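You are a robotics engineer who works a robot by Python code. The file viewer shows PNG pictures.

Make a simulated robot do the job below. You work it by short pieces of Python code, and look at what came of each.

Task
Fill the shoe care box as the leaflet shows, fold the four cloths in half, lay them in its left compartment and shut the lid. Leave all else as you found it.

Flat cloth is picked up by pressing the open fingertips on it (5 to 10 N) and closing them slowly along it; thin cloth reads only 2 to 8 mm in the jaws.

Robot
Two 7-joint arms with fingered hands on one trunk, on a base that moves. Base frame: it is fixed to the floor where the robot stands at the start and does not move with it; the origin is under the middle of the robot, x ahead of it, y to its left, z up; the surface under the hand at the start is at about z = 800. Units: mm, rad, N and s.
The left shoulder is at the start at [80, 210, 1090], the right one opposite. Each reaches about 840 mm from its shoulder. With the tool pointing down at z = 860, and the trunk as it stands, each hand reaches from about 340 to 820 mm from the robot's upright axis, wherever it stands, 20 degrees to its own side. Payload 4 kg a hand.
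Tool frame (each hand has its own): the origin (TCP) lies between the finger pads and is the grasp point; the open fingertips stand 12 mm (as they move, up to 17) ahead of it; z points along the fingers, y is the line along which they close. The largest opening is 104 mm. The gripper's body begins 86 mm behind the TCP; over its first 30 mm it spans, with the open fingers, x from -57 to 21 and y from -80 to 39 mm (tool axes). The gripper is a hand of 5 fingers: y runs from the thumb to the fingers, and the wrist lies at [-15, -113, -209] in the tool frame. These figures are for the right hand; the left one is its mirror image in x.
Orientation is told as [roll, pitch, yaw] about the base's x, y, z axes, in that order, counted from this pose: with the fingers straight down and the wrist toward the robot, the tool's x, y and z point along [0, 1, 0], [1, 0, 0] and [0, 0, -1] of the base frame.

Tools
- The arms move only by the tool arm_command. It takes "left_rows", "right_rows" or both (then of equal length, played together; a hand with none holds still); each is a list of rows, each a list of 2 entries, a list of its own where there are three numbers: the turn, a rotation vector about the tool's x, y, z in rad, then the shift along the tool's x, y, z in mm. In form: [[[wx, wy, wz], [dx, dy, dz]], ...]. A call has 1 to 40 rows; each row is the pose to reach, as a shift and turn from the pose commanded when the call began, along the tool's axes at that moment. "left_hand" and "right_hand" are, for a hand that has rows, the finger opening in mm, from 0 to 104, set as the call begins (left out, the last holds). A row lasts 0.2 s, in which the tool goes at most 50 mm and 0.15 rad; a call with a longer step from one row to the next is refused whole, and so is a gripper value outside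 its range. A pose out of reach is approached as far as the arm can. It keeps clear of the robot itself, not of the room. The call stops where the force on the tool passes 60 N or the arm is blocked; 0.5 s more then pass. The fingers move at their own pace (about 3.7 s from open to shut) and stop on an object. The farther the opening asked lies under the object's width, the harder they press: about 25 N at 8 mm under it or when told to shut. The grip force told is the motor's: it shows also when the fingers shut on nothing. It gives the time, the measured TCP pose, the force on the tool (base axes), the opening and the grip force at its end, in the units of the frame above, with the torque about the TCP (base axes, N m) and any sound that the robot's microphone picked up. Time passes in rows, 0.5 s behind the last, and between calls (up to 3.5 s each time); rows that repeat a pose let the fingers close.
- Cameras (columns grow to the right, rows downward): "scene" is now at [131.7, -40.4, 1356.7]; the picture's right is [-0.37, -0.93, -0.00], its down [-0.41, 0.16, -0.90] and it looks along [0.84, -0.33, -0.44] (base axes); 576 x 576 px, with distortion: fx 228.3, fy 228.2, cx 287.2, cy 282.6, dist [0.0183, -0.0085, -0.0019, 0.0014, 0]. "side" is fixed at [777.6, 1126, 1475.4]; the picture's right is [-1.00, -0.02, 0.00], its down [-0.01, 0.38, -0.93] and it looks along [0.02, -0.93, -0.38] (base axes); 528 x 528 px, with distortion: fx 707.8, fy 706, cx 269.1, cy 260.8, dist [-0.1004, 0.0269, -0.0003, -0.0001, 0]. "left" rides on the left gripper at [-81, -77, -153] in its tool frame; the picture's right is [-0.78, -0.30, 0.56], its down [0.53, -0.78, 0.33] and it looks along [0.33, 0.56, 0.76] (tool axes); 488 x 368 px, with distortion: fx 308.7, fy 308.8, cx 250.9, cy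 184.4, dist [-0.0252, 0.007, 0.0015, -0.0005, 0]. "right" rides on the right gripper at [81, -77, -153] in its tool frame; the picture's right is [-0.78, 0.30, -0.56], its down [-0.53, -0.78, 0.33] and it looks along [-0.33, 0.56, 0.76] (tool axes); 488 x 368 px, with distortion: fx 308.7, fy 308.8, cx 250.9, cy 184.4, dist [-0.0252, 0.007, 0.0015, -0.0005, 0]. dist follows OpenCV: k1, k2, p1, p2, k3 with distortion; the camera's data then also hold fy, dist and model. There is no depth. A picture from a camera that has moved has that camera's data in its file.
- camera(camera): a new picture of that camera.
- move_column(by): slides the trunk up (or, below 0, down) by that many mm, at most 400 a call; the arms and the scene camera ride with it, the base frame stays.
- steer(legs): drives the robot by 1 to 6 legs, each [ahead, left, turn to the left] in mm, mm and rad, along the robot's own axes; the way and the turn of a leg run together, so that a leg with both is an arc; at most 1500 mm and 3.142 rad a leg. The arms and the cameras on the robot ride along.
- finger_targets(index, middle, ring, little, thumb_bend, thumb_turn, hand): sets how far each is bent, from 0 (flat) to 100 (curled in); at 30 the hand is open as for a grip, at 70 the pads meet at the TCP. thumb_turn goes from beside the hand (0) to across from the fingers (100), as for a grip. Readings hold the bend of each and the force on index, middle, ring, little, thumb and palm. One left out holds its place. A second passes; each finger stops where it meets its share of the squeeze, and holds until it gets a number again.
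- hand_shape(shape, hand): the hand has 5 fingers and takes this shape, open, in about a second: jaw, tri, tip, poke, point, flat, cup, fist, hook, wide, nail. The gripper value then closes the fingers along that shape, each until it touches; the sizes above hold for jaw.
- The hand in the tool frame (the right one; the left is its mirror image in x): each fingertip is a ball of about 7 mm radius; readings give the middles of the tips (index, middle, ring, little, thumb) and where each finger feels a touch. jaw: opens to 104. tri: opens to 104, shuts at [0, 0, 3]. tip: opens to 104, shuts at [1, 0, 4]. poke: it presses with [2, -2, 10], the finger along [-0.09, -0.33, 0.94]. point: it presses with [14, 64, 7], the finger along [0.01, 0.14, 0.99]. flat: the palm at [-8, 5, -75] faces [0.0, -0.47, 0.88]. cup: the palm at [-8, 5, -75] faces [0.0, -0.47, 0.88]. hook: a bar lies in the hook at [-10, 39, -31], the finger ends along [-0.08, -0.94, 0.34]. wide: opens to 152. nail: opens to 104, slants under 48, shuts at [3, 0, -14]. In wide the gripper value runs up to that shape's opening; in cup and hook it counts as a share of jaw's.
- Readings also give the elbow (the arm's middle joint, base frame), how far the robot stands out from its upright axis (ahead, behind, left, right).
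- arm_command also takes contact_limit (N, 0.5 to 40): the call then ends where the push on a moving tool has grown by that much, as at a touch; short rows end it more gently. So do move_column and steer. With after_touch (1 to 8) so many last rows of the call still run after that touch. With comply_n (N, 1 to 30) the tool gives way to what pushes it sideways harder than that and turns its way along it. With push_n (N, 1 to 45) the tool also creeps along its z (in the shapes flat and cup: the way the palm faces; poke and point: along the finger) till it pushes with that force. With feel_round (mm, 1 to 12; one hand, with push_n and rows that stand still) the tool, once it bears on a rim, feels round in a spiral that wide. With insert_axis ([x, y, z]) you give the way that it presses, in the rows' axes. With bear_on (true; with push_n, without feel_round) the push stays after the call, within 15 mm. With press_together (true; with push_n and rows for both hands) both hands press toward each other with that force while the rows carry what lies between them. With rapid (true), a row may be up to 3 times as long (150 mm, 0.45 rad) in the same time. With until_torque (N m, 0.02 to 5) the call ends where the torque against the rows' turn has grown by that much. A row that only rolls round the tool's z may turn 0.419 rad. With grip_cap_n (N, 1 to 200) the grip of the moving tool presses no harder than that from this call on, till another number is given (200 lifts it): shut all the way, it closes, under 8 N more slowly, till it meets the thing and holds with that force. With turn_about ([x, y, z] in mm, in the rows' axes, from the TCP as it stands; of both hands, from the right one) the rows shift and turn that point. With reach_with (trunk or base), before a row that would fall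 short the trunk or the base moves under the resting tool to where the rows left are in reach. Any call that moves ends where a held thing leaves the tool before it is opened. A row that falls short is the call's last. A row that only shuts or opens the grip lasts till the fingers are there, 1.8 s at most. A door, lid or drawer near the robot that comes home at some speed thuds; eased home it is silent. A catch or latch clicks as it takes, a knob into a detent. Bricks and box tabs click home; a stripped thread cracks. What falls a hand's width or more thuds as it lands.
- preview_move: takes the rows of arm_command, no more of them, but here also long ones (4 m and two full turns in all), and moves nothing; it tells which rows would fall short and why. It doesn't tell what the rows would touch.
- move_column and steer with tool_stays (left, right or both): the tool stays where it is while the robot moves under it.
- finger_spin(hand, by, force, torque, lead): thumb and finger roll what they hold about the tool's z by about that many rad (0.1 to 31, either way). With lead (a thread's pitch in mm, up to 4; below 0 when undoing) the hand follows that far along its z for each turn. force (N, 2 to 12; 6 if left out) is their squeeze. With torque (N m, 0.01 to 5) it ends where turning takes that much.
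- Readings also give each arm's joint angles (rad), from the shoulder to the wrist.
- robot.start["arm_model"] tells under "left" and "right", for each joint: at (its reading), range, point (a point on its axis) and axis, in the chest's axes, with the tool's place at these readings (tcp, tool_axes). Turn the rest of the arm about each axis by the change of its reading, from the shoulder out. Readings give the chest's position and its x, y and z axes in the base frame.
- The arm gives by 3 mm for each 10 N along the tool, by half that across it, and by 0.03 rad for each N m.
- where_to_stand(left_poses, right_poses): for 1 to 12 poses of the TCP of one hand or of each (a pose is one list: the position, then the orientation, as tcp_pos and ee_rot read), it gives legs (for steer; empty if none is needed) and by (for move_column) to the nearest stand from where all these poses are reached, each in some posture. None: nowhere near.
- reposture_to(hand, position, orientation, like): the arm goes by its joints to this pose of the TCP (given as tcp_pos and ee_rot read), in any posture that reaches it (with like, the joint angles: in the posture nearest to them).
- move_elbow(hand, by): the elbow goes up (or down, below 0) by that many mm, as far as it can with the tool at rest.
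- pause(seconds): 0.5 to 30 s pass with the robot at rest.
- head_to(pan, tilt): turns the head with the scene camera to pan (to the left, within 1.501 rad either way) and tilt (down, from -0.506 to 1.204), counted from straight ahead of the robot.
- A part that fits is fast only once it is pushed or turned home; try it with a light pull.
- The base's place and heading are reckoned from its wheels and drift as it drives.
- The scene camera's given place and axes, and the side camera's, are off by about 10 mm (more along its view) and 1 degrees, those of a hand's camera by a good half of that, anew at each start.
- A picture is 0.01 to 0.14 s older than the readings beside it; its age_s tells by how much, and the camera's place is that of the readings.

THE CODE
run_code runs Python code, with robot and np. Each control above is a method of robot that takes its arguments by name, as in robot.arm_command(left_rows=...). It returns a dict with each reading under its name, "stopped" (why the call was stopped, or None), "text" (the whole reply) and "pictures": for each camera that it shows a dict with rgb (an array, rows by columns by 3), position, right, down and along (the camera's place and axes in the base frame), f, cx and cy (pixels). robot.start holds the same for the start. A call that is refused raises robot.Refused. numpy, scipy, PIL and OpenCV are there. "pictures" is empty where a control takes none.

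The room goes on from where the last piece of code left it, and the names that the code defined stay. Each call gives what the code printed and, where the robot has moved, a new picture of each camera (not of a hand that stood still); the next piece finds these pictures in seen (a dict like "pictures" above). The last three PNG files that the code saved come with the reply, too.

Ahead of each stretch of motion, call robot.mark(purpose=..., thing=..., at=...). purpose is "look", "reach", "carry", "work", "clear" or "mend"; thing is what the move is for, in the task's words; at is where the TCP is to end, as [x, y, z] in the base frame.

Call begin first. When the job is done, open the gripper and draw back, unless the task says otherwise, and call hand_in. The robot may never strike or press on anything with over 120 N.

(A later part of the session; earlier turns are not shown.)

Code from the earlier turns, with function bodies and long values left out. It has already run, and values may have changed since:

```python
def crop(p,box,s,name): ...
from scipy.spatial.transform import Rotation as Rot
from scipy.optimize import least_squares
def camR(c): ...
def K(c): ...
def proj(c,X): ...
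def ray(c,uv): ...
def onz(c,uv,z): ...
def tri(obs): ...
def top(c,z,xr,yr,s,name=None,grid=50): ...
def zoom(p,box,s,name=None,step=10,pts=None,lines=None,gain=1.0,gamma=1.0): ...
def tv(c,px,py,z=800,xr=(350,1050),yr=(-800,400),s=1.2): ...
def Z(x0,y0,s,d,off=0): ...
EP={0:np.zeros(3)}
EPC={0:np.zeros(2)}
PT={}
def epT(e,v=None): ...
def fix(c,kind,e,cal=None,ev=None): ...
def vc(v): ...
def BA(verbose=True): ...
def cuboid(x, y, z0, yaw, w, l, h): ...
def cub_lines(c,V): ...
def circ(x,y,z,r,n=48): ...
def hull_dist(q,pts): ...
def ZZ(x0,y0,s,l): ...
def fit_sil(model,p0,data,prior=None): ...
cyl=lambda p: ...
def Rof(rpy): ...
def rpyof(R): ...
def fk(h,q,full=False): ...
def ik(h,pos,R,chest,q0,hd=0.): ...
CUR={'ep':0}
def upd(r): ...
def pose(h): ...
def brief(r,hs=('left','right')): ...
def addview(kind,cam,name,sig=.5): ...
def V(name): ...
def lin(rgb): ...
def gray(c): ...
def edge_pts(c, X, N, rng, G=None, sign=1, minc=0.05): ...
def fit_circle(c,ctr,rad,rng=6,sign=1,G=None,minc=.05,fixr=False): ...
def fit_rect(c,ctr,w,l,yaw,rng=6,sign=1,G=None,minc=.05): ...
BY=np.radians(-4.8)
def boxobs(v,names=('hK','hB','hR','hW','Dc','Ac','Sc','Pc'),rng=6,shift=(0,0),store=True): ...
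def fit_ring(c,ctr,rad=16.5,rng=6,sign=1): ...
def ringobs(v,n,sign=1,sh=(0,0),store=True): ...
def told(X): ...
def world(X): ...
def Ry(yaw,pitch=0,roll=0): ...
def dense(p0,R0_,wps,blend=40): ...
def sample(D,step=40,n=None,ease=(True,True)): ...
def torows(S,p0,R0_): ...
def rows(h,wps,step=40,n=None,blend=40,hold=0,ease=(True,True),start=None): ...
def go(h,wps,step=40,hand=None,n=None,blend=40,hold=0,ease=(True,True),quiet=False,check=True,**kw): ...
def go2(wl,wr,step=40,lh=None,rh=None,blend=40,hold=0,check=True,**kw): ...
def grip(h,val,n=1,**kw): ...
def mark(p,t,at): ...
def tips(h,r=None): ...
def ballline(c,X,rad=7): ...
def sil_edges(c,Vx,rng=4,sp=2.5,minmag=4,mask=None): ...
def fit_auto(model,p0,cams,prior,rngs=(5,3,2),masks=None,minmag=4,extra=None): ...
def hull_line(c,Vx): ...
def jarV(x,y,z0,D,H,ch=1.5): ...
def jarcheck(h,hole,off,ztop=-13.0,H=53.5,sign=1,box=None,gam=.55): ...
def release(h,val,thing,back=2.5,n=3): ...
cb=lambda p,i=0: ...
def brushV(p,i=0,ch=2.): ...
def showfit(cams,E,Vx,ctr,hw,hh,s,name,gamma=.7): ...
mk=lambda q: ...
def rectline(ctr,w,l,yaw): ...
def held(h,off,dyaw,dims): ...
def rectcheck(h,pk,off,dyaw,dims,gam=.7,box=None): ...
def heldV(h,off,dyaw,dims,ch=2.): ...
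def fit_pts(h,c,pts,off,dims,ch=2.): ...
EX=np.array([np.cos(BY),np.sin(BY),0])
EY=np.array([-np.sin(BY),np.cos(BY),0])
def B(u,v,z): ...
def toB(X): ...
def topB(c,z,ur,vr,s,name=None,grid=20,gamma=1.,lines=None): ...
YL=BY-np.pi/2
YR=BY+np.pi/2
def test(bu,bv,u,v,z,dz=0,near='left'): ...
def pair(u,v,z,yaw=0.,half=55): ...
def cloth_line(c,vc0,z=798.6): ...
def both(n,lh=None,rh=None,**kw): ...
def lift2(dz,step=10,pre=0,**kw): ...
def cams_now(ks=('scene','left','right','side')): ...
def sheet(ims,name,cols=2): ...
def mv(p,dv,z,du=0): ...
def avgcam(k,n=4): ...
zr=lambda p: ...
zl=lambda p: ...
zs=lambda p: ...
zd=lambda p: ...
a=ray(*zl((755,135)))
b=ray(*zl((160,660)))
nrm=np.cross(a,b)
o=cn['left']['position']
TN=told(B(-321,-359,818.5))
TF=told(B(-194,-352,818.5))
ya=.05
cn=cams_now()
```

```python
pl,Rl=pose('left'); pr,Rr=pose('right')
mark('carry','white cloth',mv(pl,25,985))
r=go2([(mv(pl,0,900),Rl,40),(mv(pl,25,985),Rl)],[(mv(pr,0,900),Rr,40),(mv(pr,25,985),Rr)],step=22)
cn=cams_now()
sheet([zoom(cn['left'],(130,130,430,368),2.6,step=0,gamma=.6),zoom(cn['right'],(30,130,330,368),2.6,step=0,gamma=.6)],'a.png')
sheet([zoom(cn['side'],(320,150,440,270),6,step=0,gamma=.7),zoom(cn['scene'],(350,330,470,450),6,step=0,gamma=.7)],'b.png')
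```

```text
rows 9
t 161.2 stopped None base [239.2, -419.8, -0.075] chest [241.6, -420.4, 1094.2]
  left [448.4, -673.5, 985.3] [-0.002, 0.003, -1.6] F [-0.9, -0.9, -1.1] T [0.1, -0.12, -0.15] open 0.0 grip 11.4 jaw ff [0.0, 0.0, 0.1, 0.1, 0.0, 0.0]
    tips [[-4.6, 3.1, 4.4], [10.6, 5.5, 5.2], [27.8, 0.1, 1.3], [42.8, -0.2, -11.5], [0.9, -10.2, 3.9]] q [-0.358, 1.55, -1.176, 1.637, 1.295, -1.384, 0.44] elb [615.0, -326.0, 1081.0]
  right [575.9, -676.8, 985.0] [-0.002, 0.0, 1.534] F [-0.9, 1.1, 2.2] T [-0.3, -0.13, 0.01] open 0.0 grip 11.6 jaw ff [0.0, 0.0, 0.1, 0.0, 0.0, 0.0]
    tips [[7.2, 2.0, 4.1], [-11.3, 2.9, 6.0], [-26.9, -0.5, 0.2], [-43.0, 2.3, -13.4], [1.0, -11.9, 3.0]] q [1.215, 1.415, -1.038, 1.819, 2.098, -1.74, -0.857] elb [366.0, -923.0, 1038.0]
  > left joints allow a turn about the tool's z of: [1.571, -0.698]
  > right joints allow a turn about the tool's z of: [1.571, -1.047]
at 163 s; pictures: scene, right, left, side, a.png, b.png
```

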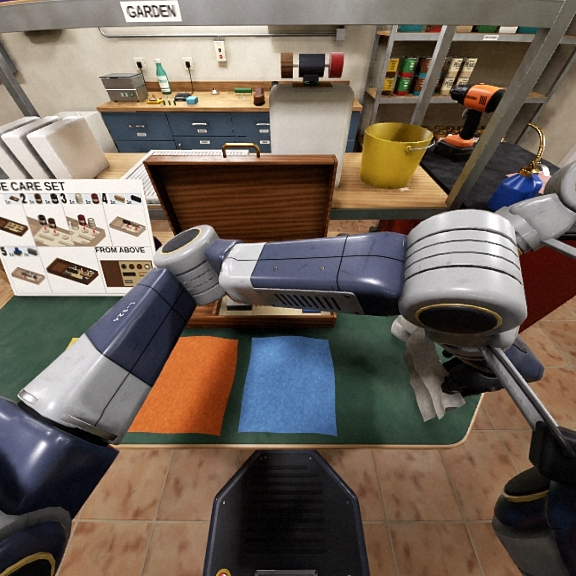

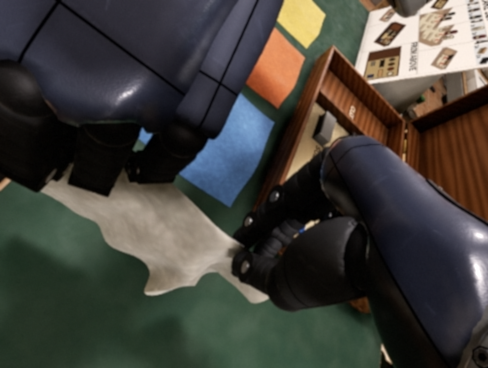

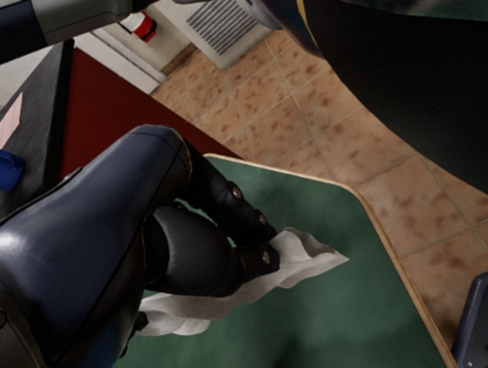

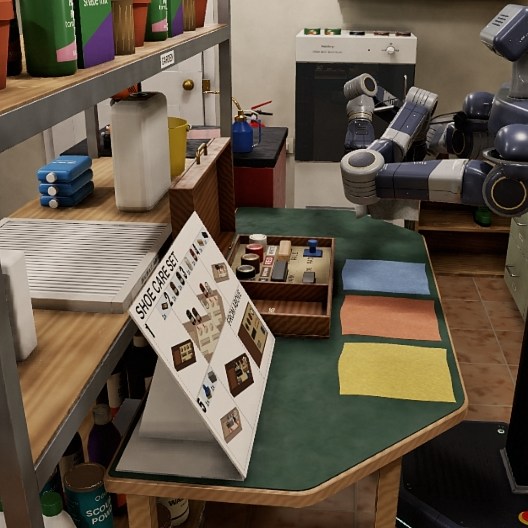

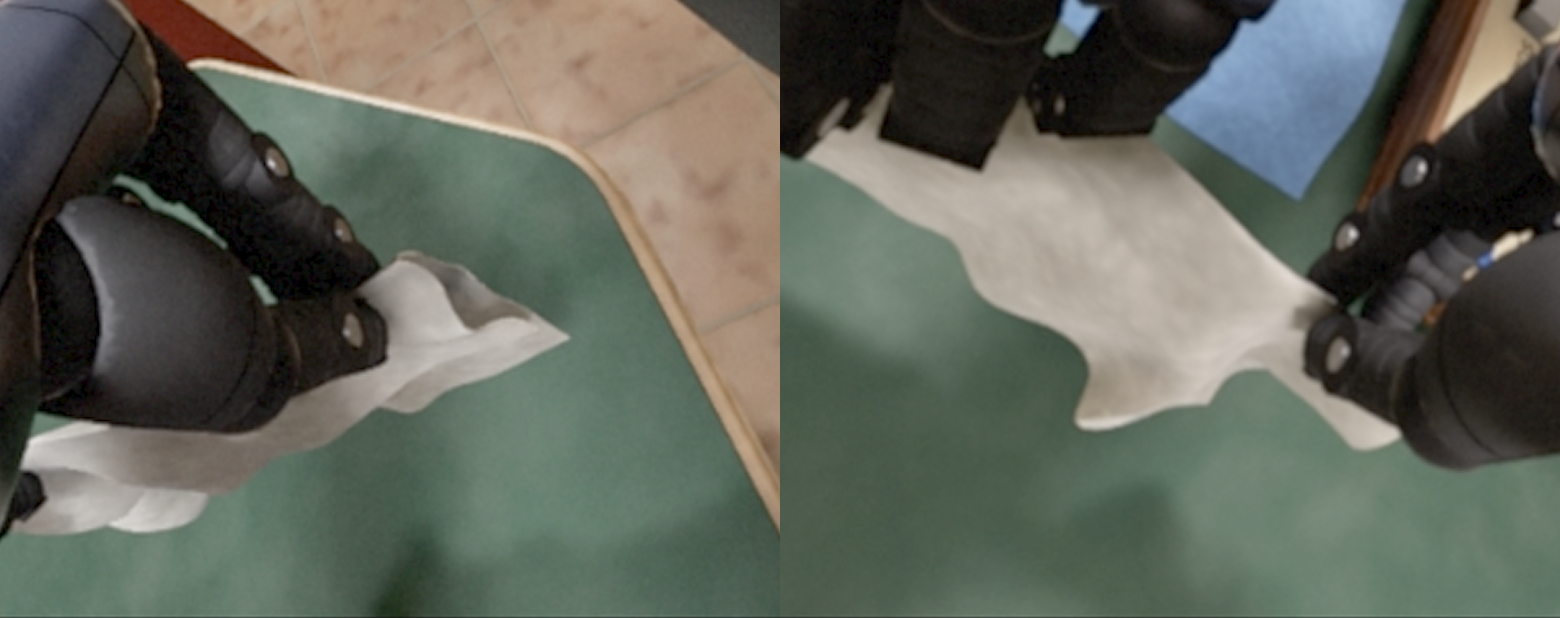

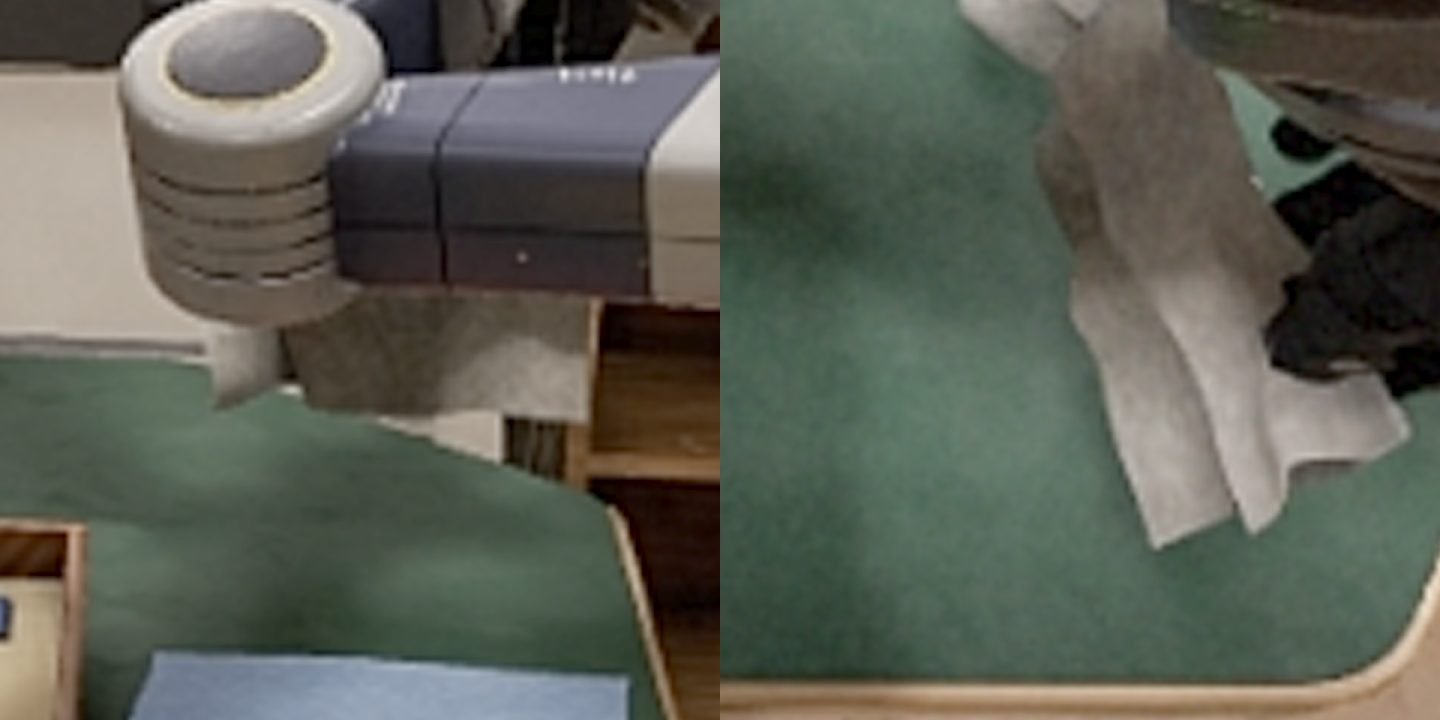

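```python
zl=lambda p:(cn['left'],ZZ(130,130,2.6,[p])[0]); zs=lambda p:(cn['scene'],ZZ(350,330,6,[(p[0]-720,p[1])])[0]); zd=lambda p:(cn['side'],ZZ(320,150,6,[p])[0]); zr=lambda p:(cn['right'],ZZ(30,130,2.6,[(p[0]-780,p[1])])[0])
for nm,o in (('R near',[zl((570,338)),zs((1157,548)),zd((588,420))]),('L near',[zl((535,322)),zs((1253,535))]),('apex near',[zl((405,255)),zs((1408,432))]),('R far',[zd((218,408)),zl((110,526))]),('wave',[zr((1080,425)),zd((290,385))])):
    X,e=tri(o); print(nm,toB(X),e)
print(toB(world(pose('left')[0])),toB(world(pose('right')[0])))
cs=cn['side']
for px in ((218,408),(310,405),(430,415),(588,420)):
    d=ray(*zd(px)); t=(B(-247,-330,0)[1]-cs['position'][1])/d[1]; print(toB(cs['position']+t*d))
zoom(cn['scene'],(370,290,480,430),8,'a.png',step=0,gamma=.7)
```

```text
R near [-340.4 -332.2  865.6] [array([-0.5,  0.9]), array([0.6, 0.5]), array([-0. ,  0.1])]
L near [-347.9 -325.4  924.9] [array([-0.3,  0. ]), array([0. , 0.2])]
apex near [-338.3 -338.5  975.5] [array([-1.8, -0.3]), array([-0.3,  0.8])]
R far [-164.6 -324.8  883.3] [array([-4.4, -5.8]), array([19.2,  1. ])]
wave [-210.5 -358.4  868.1] [array([1.1, 0.7]), array([0.4, 0.1])]
[-320.8 -333.7  985.3] [-193.5 -326.4  985. ]
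[-177.  -324.1  867.7]
[-217.5 -327.5  869.5]
[-270.9 -332.   865.4]
[-341.1 -337.9  863.9]
at 163 s; pictures: a.png
```

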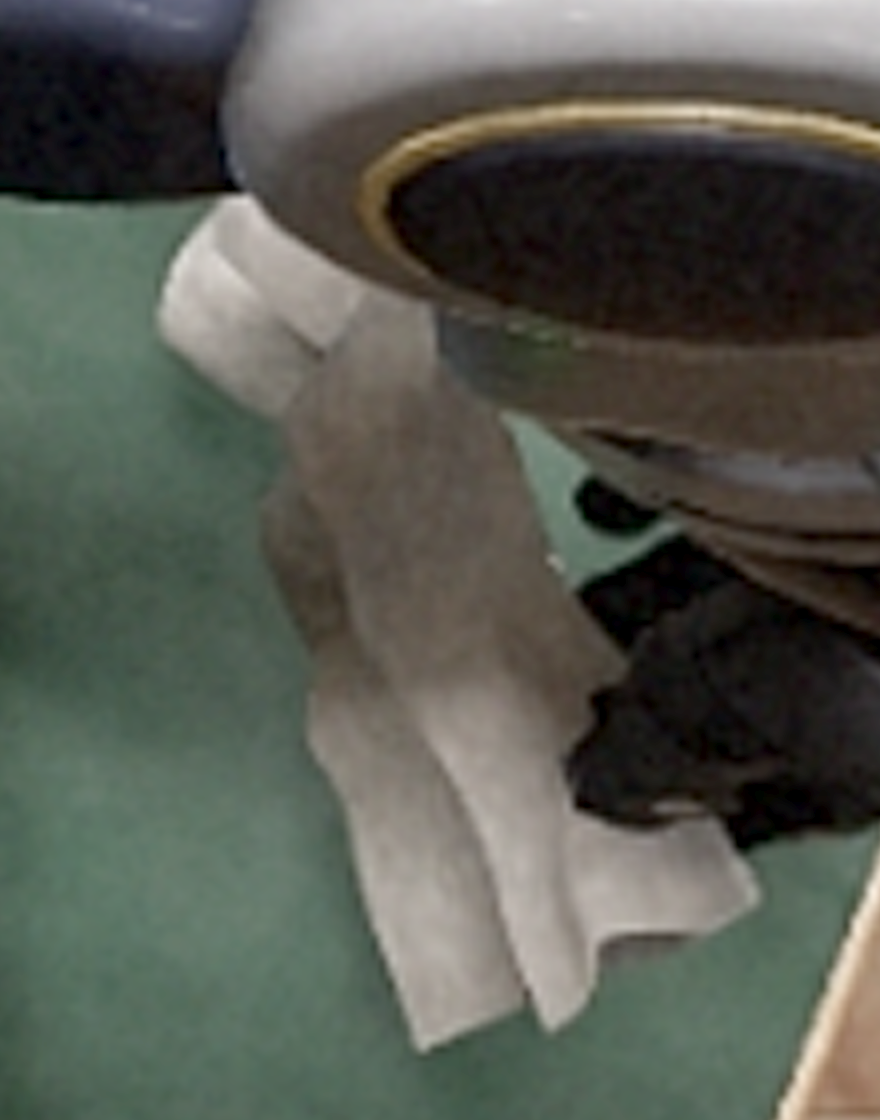

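```python
X,e=tri([(vc(V('left0')),ZZ(90,0,4,[(1050,470)])[0]-.5),(vc(V('left2')),ZZ(160,90,3.6,[(662,309)])[0])]); print('leaflet bottom right',toB(X),e)
X,e=tri([(vc(V('side0')),ZZ(150,125,8,[(353,682)])[0]),(vc(V('scene3')),np.array([145.5,177.]))]); print('leaflet top right',toB(X),e)
mark('carry','white cloth',pose('left')[0]+15*EX+235*EY)
r=upd(robot.steer(legs=[[17,235,-0.009]])); brief(r)
CUR['ep']=2; EP[2]=EP[1].copy(); EPC[2]=np.array(r['robot x, y, heading'][:2])
cn=cams_now()
allp=np.array([PT[n] for n in PT if (n[0] in 'YOB' and len(n)==3) or n in('Lw','Lb')])
zoom(cn['scene'],(100,150,500,460),3.4,'a.png',pts=proj(cn['scene'],allp),step=20)
```

```text
leaflet bottom right [-19.5 247.  804.1] [array([0.3, 0. ]), array([-0.6, -0.1])]
leaflet top right [ 135.8  239.3 1060.8] [array([0. , 0.1]), array([-0. , -0.1])]
t 164.6 stopped None base [279.4, -189.4, -0.088] chest [277.7, -189.0, 1094.2]
  left [482.4, -444.3, 984.5] [-0.002, 0.005, -1.609] F [-0.7, 1.0, -1.0] T [-0.24, -0.13, -0.15] open 0.0 grip 12.3 jaw ff [0.0, 0.0, 0.0, 0.1, 0.0, 0.1]
    tips [[-4.6, 3.1, 4.4], [10.6, 5.5, 5.2], [27.8, 0.1, 1.3], [42.8, -0.2, -11.5], [0.9, -10.2, 3.9]] q [-0.36, 1.55, -1.178, 1.635, 1.293, -1.382, 0.44] elb [652.0, -96.0, 1081.0]
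  right [610.0, -448.6, 984.2] [-0.002, -0.002, 1.527] F [0.4, -0.3, 2.4] T [-0.12, 0.03, 0.13] open 0.0 grip 11.7 jaw ff [0.0, 0.0, 0.1, 0.0, 0.0, 0.0]
    tips [[7.2, 2.0, 4.1], [-11.3, 2.9, 6.0], [-26.9, -0.5, 0.2], [-43.0, 2.3, -13.4], [1.0, -11.9, 3.0]] q [1.216, 1.414, -1.038, 1.819, 2.098, -1.742, -0.86] elb [398.0, -690.0, 1037.0]
at 166 s; pictures: scene, right, left, side, a.png
```

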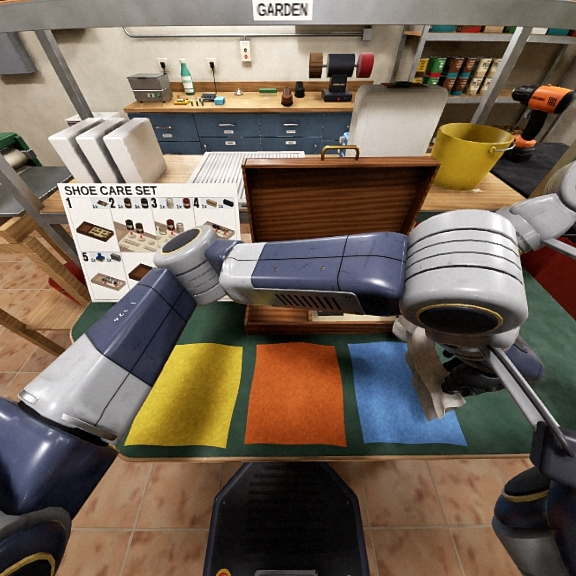

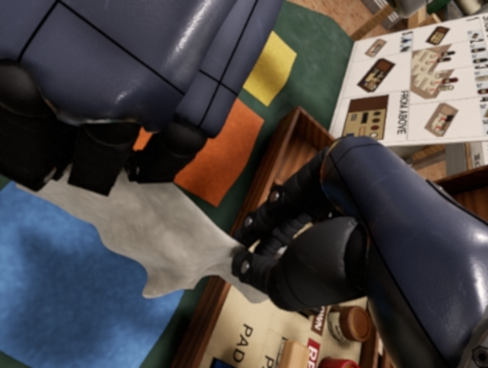

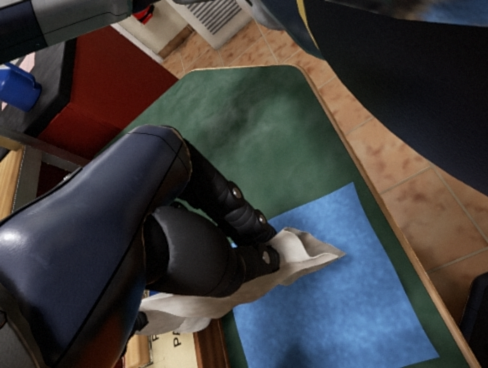

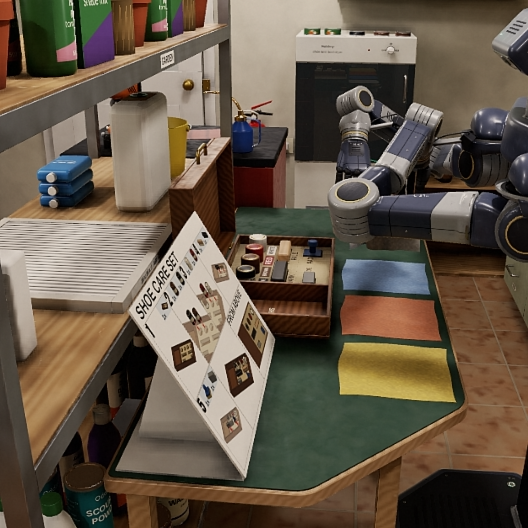

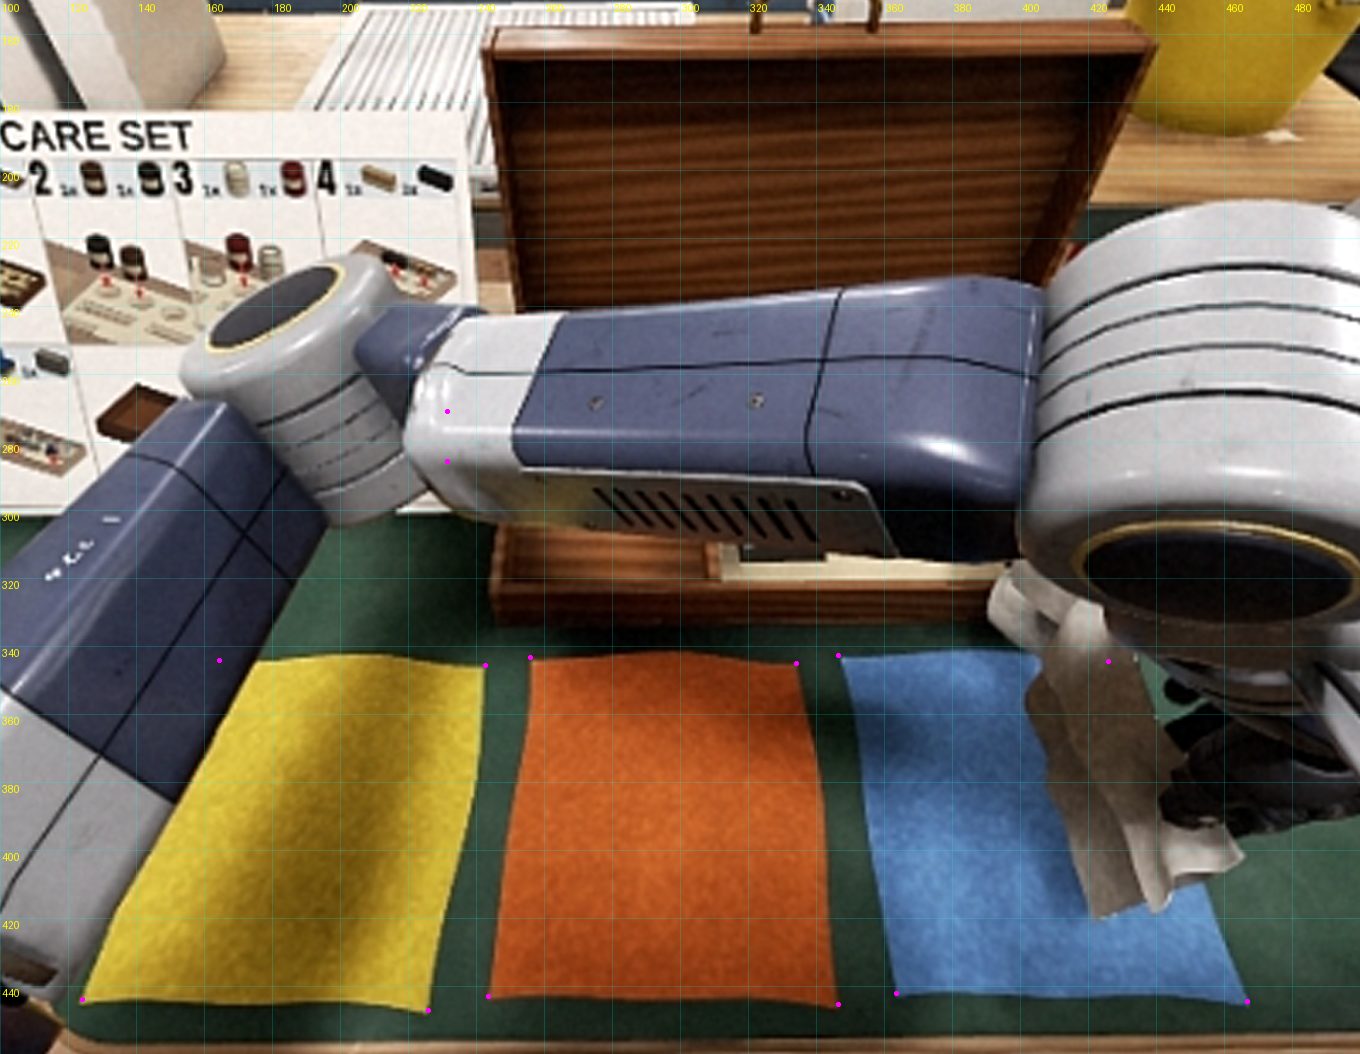

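```python
v=addview('scene',cn['scene'] if False else robot.camera(camera='scene')['pictures']['scene'],'scene4')
v['obs'].update(Z(100,150,3.4,{'Yfr':(485,666),'Ynl':(81,1000),'Ynr':(428,1011),'Ofl':(530,658),'Ofr':(797,664),'Onl':(489,997),'Onr':(837,1005),'Bfl':(839,656),'Bnl':(897,994),'Bnr':(1248,1002)}))
def refit_ep(views):
    e=CUR['ep']
    def f(x): return np.concatenate([(proj(fix(v['cam'],v['kind'],e,None,x),np.array([PT[n] for n in v['obs']]))-np.array(list(v['obs'].values()))).ravel() for v in views])
    s=least_squares(f,EP[e],x_scale=[1,1,.002]); EP[e]=s.x; print('ep',s.x[:2],np.degrees(s.x[2]),np.abs(s.fun).max())
refit_ep([v])
def TB(u,v,z): return told(B(u,v,z))
def RB(yaw,lean=0.,roll=0.):
    # yaw in box frame; lean>0: top toward the robot; roll>0: top toward the left
    e=EP[CUR['ep']][2]; Rz=Rot.from_rotvec([0,0,BY-e]).as_matrix()
    return Rz@Rot.from_rotvec([-roll,0,0]).as_matrix()@Rot.from_rotvec([0,-lean,0]).as_matrix()@Ry(yaw)
H=np.pi/2
pl,Rl=pose('left'); pr,Rr=pose('right'); print(toB(world(pl)),toB(world(pr)),np.linalg.norm(pr-pl))
SEP=np.linalg.norm(pr-pl)-.5; UN=-75
mark('carry','white cloth',TB(UN,132,824))
r=go2([(TB(UN-60,130,992),RB(-H),70),(TB(UN,184,985),RB(-H),15),(TB(UN,186,950),None)],[(TB(UN-60+SEP,133,992),RB(H,.15),70),(TB(UN+SEP,184,985),RB(H,.2),15),(TB(UN+SEP,186,950),None)],step=28)
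cn=cams_now()
sheet([zoom(cn['left'],(130,130,430,368),2.6,step=0,gamma=.6),zoom(cn['right'],(30,130,330,368),2.6,step=0,gamma=.6)],'a.png')
sheet([zoom(cn['side'],(225,215,345,335),6,step=0,gamma=.7),zoom(cn['scene'],(220,220,340,340),6,step=0,gamma=.7)],'b.png')
```

```text
ep [0.1 1.6] 0.008046384435162784 0.3880891740234915
[-305.8 -102.5  984.5] [-178.3  -96.1  984.2] 127.6727848838585
rows 17
t 170.7 stopped None base [277.9, -181.1, -0.093] chest [279.5, -184.1, 1095.4]
  left [737.1, -171.7, 950.1] [0.0, -0.007, -1.653] F [-0.6, -0.5, 1.5] T [0.07, -0.11, 0.11] open 0.0 grip 12.2 jaw ff [0.0, 0.1, 0.1, 0.1, 0.1, 0.1]
    tips [[-4.6, 3.1, 4.4], [10.6, 5.5, 5.2], [27.8, 0.1, 1.3], [42.8, -0.2, -11.5], [0.9, -10.2, 3.9]] q [0.518, 1.253, -0.962, 1.569, 1.602, -1.621, -0.597] elb [623.0, 150.0, 991.0]
  right [863.2, -184.6, 949.9] [-0.201, 0.0, 1.489] F [-0.2, 1.2, 1.2] T [-0.21, -0.04, 0.09] open 0.0 grip 12.1 jaw ff [0.0, 0.1, 0.0, 0.0, 0.1, 0.0]
    tips [[7.2, 2.0, 4.1], [-11.3, 1.8, 5.8], [-26.9, -0.5, 0.2], [-43.0, 2.3, -13.4], [1.0, -11.9, 3.0]] q [0.195, 1.541, -1.253, 1.038, 1.702, -1.232, -0.845] elb [620.0, -502.0, 1080.0]
  > left joints allow a turn about the tool's z of: [1.396, -2.967]
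  > right joints allow a turn about the tool's z of: [1.571, -0.873]
at 172 s; pictures: scene, right, left, side, a.png, b.png
```

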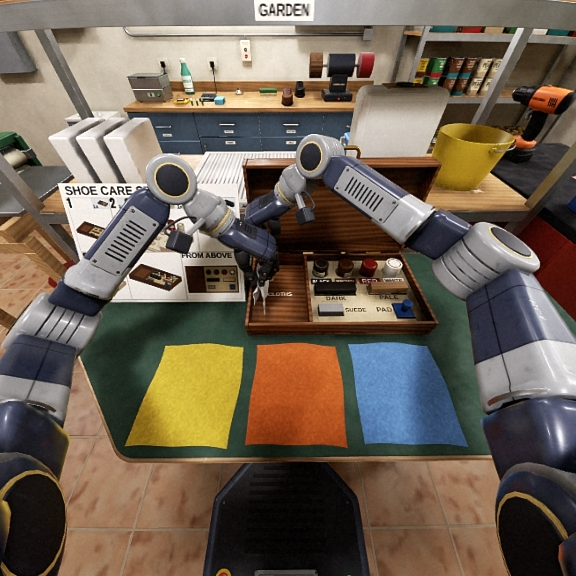

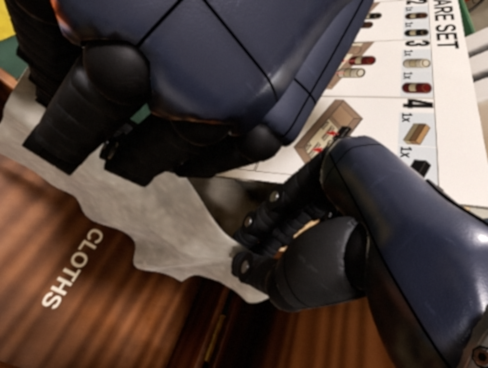

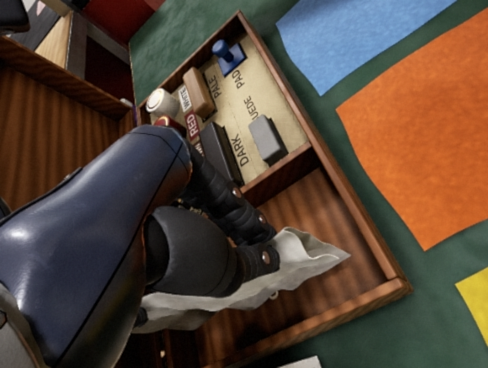

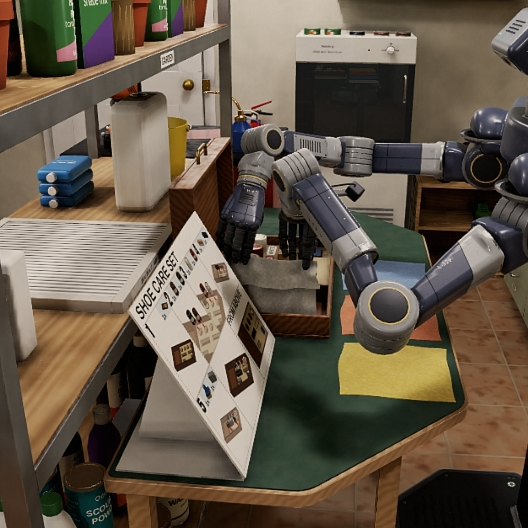

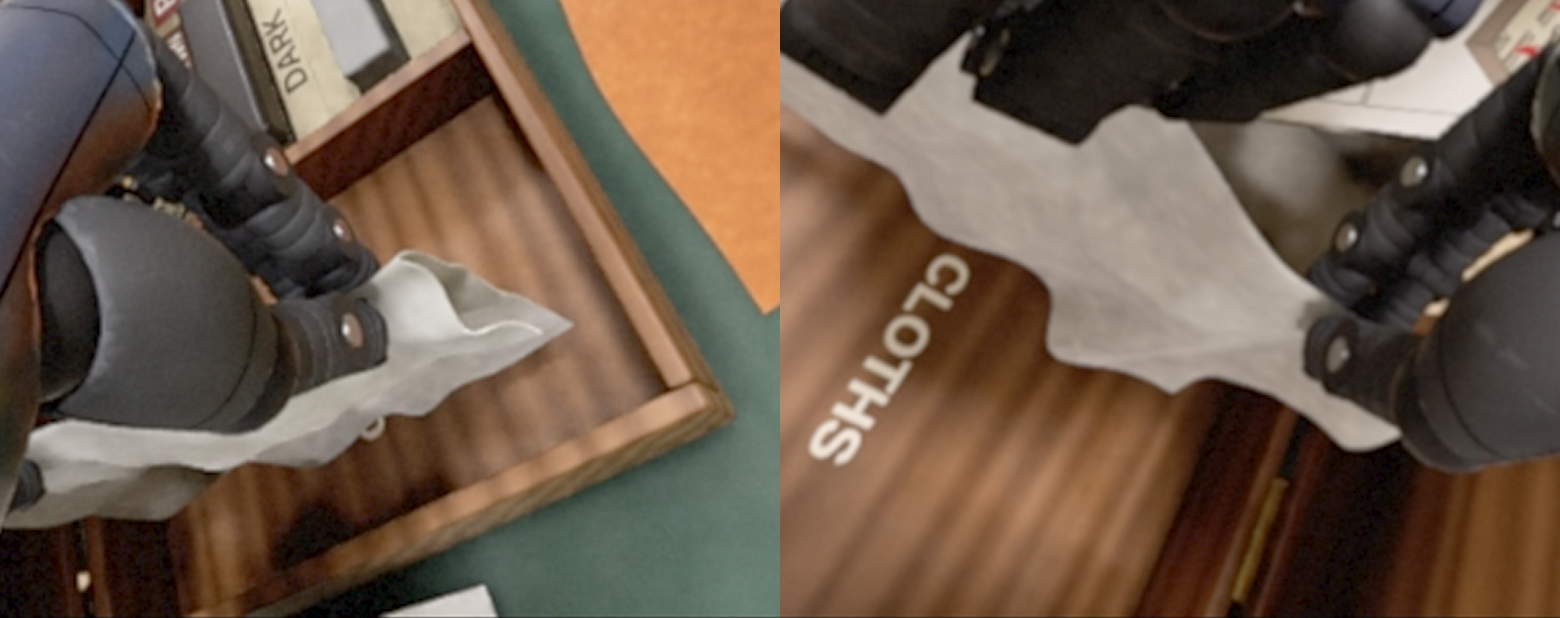

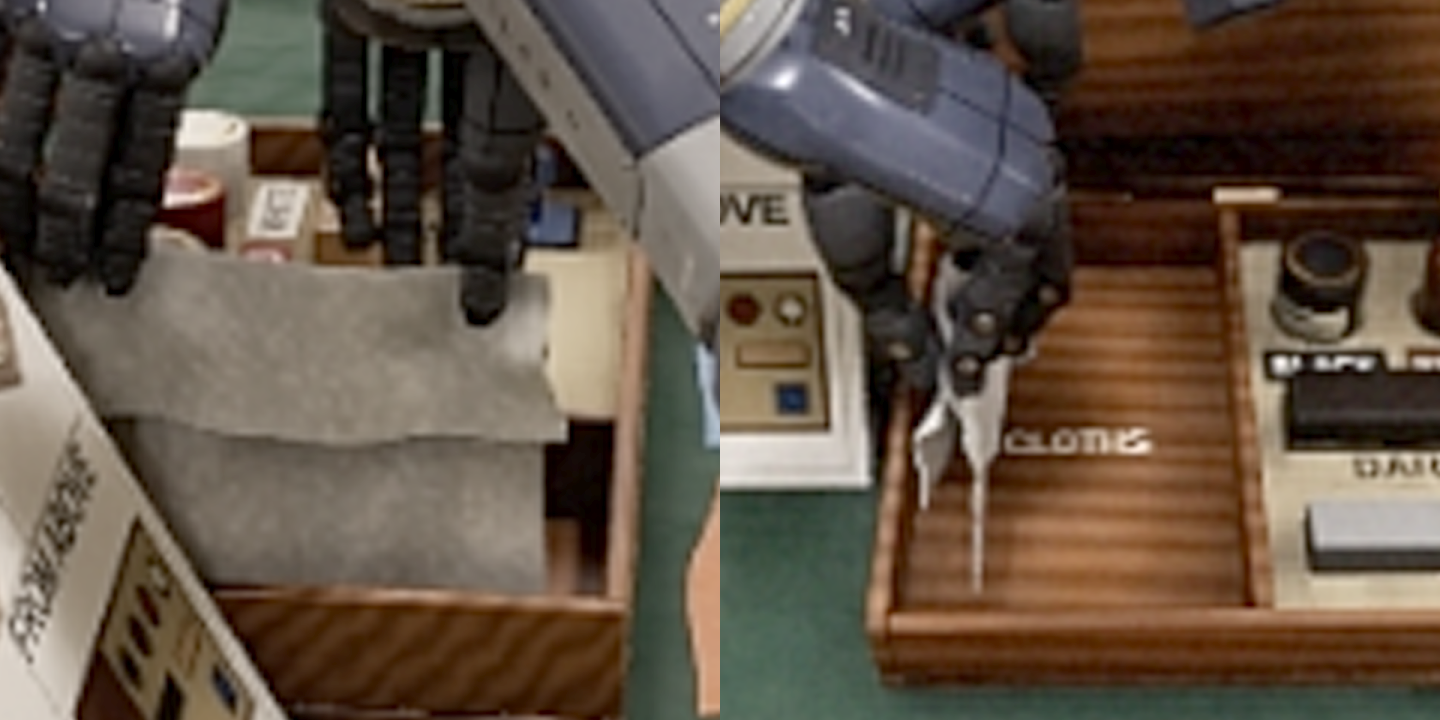

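```python
def both_path(pts,step=14,lean=.2,**kw):
    return go2([(TB(UN,v,z),RB(-H),b) for v,z,b in pts],[(TB(UN+SEP,v,z),RB(H,lean),b) for v,z,b in pts],step=step,**kw)
def look(name='a.png',gam=.7):
    global cn
    cn=cams_now()
    sheet([zoom(cn['left'],(130,130,430,368),2.6,step=0,gamma=gam),zoom(cn['right'],(30,130,330,368),2.6,step=0,gamma=gam),zoom(cn['side'],(225,240,345,335),6.5,step=0,gamma=gam).resize((780,618)),zoom(cn['scene'],(220,245,340,340),6.5,step=0,gamma=gam).resize((780,618))],name)
mark('work','white cloth',TB(UN,132,824))
r=both_path([(190,931,8),(164,903,12),(172,876,0)])
look()
```

```text
rows 9
t 174.4 stopped None base [277.9, -181.1, -0.093] chest [279.4, -184.3, 1094.6]
  left [734.9, -191.8, 876.5] [0.0, 0.004, -1.653] F [-0.3, -0.7, 0.5] T [0.05, -0.31, -0.02] open 0.0 grip 11.6 jaw ff [0.0, 0.1, 0.1, 0.0, 0.1, 0.0]
    tips [[-4.6, 3.1, 4.4], [10.6, 5.5, 5.2], [27.8, 0.1, 1.3], [42.8, -0.2, -11.5], [0.9, -10.2, 3.9]] q [0.513, 1.108, -1.086, 1.578, 1.471, -1.503, -0.654] elb [607.0, 143.0, 952.0]
  right [862.7, -200.9, 875.9] [-0.201, 0.0, 1.489] F [-0.1, -1.6, 1.2] T [0.27, 0.02, 0.22] open 0.0 grip 12.3 jaw ff [0.0, 0.0, 0.1, 0.1, 0.0, 0.0]
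    tips [[7.2, 2.0, 4.1], [-11.3, 1.8, 5.8], [-26.9, -0.5, 0.2], [-43.0, 2.3, -13.4], [1.0, -11.9, 3.0]] q [0.253, 1.4, -1.316, 1.082, 1.651, -1.131, -0.913] elb [608.0, -517.0, 1039.0]
  > left joints allow a turn about the tool's z of: [1.396, -3.142]
  > right joints allow a turn about the tool's z of: [1.571, -0.873]
at 175 s; pictures: scene, right, left, side, a.png
```

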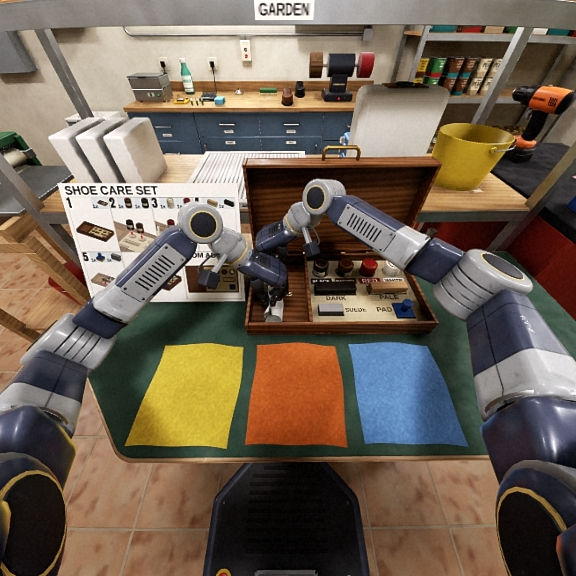

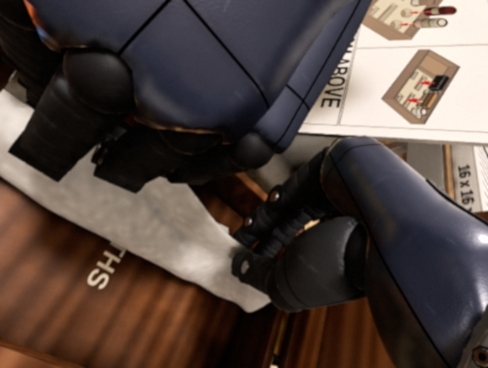

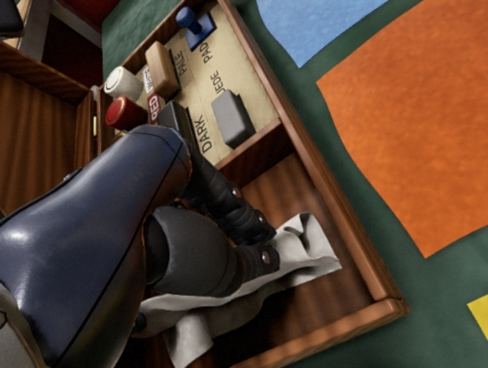

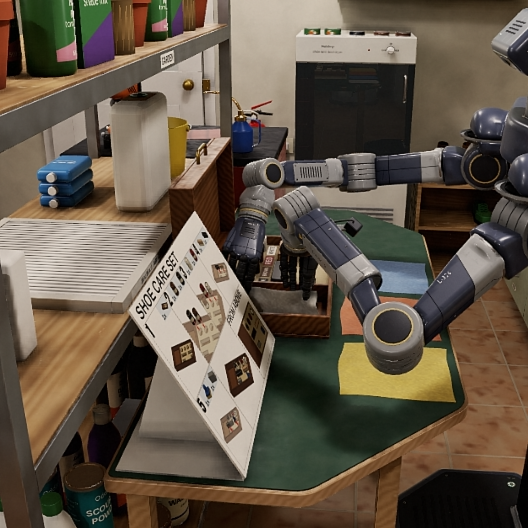

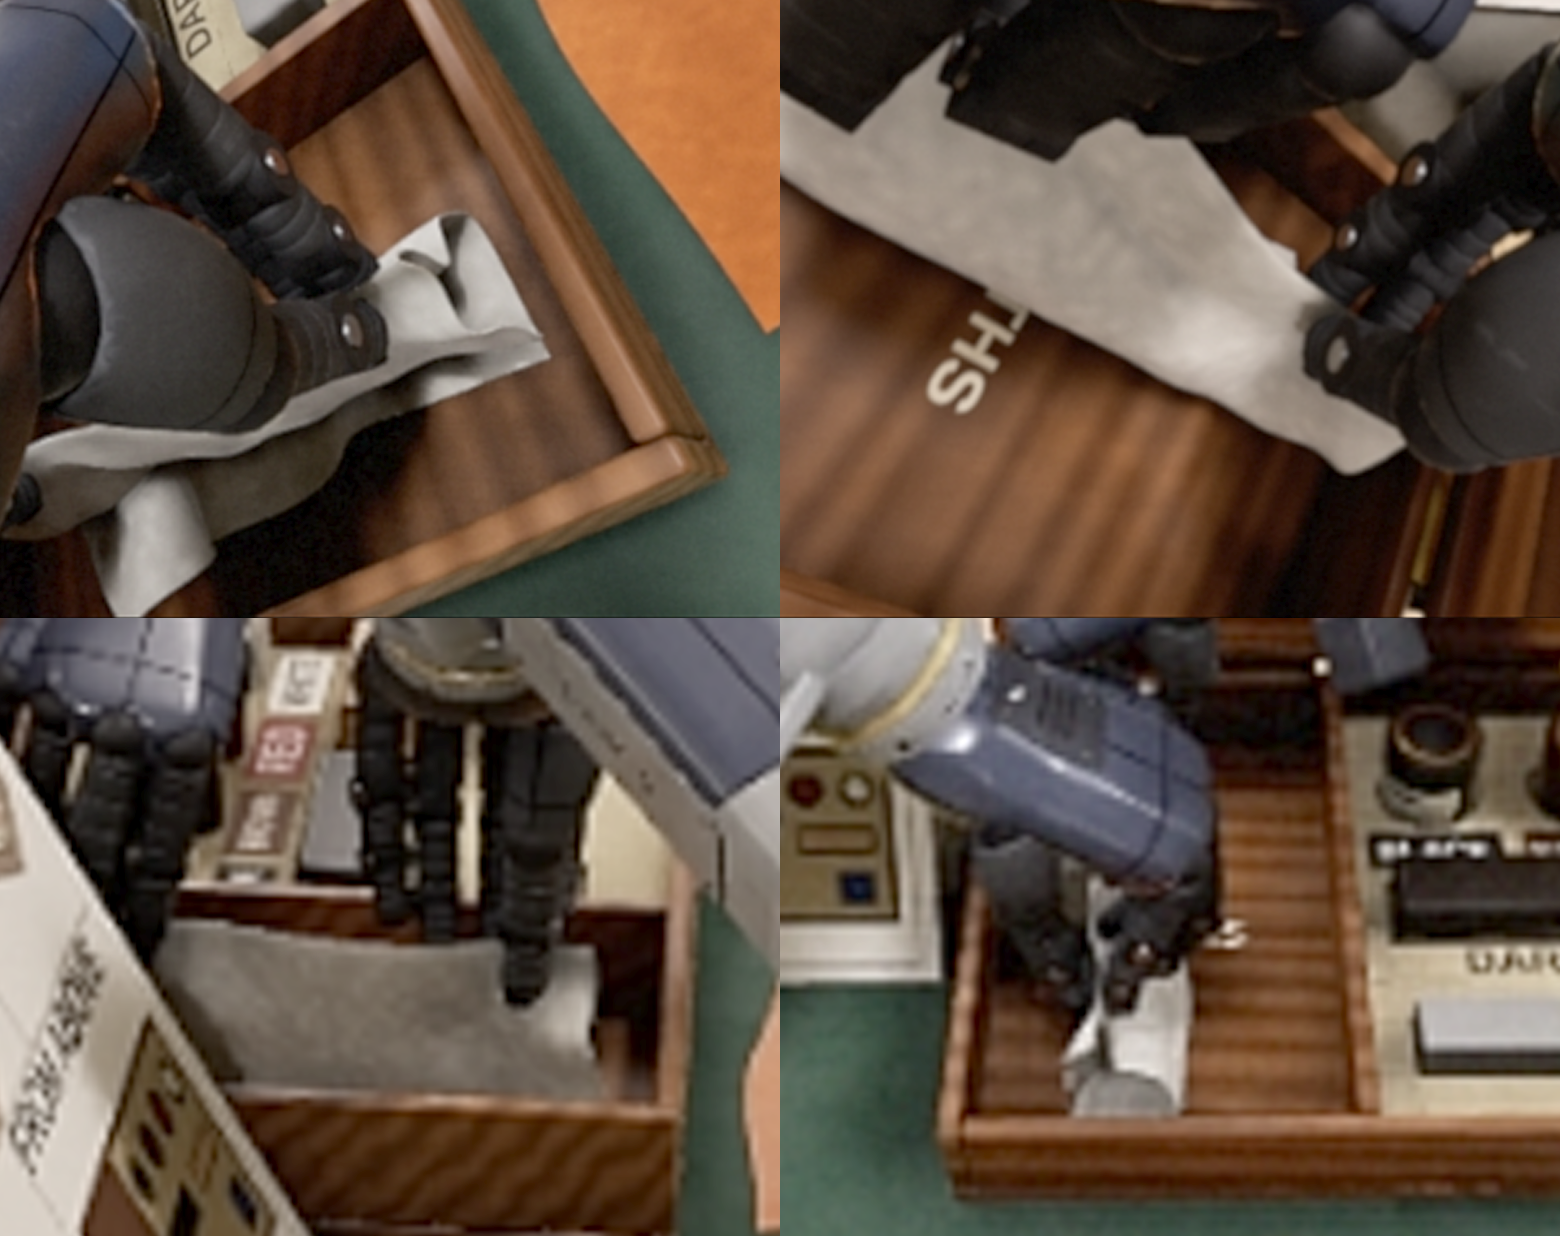

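```python
sheet([topB(cn[k],809,(-130,130),(70,240),3.2,gamma=.7) for k in ('left','right','scene')],'a.png',cols=3)
zoom(cn['left'],(240,195,360,310),9,'b.png',step=0,gamma=.8)
zl=lambda p:(cn['left'],ZZ(130,130,2.6,[p])[0]); zs=lambda p:(cn['scene'],ZZ(220,245,6.5,[(p[0]-780,p[1]-618)])[0]); zd=lambda p:(cn['side'],ZZ(225,240,6.5,[(p[0],p[1]-618)])[0])
print(toB(tri([zl((545,335)),zs((1064,1088))])[0]),toB(tri([zl((455,215)),zs((1190,1050))])[0]))
```

```text
[-107.4  190.2  847.3] [-93.9 146.5 842.9]
at 175 s; pictures: a.png, b.png
```

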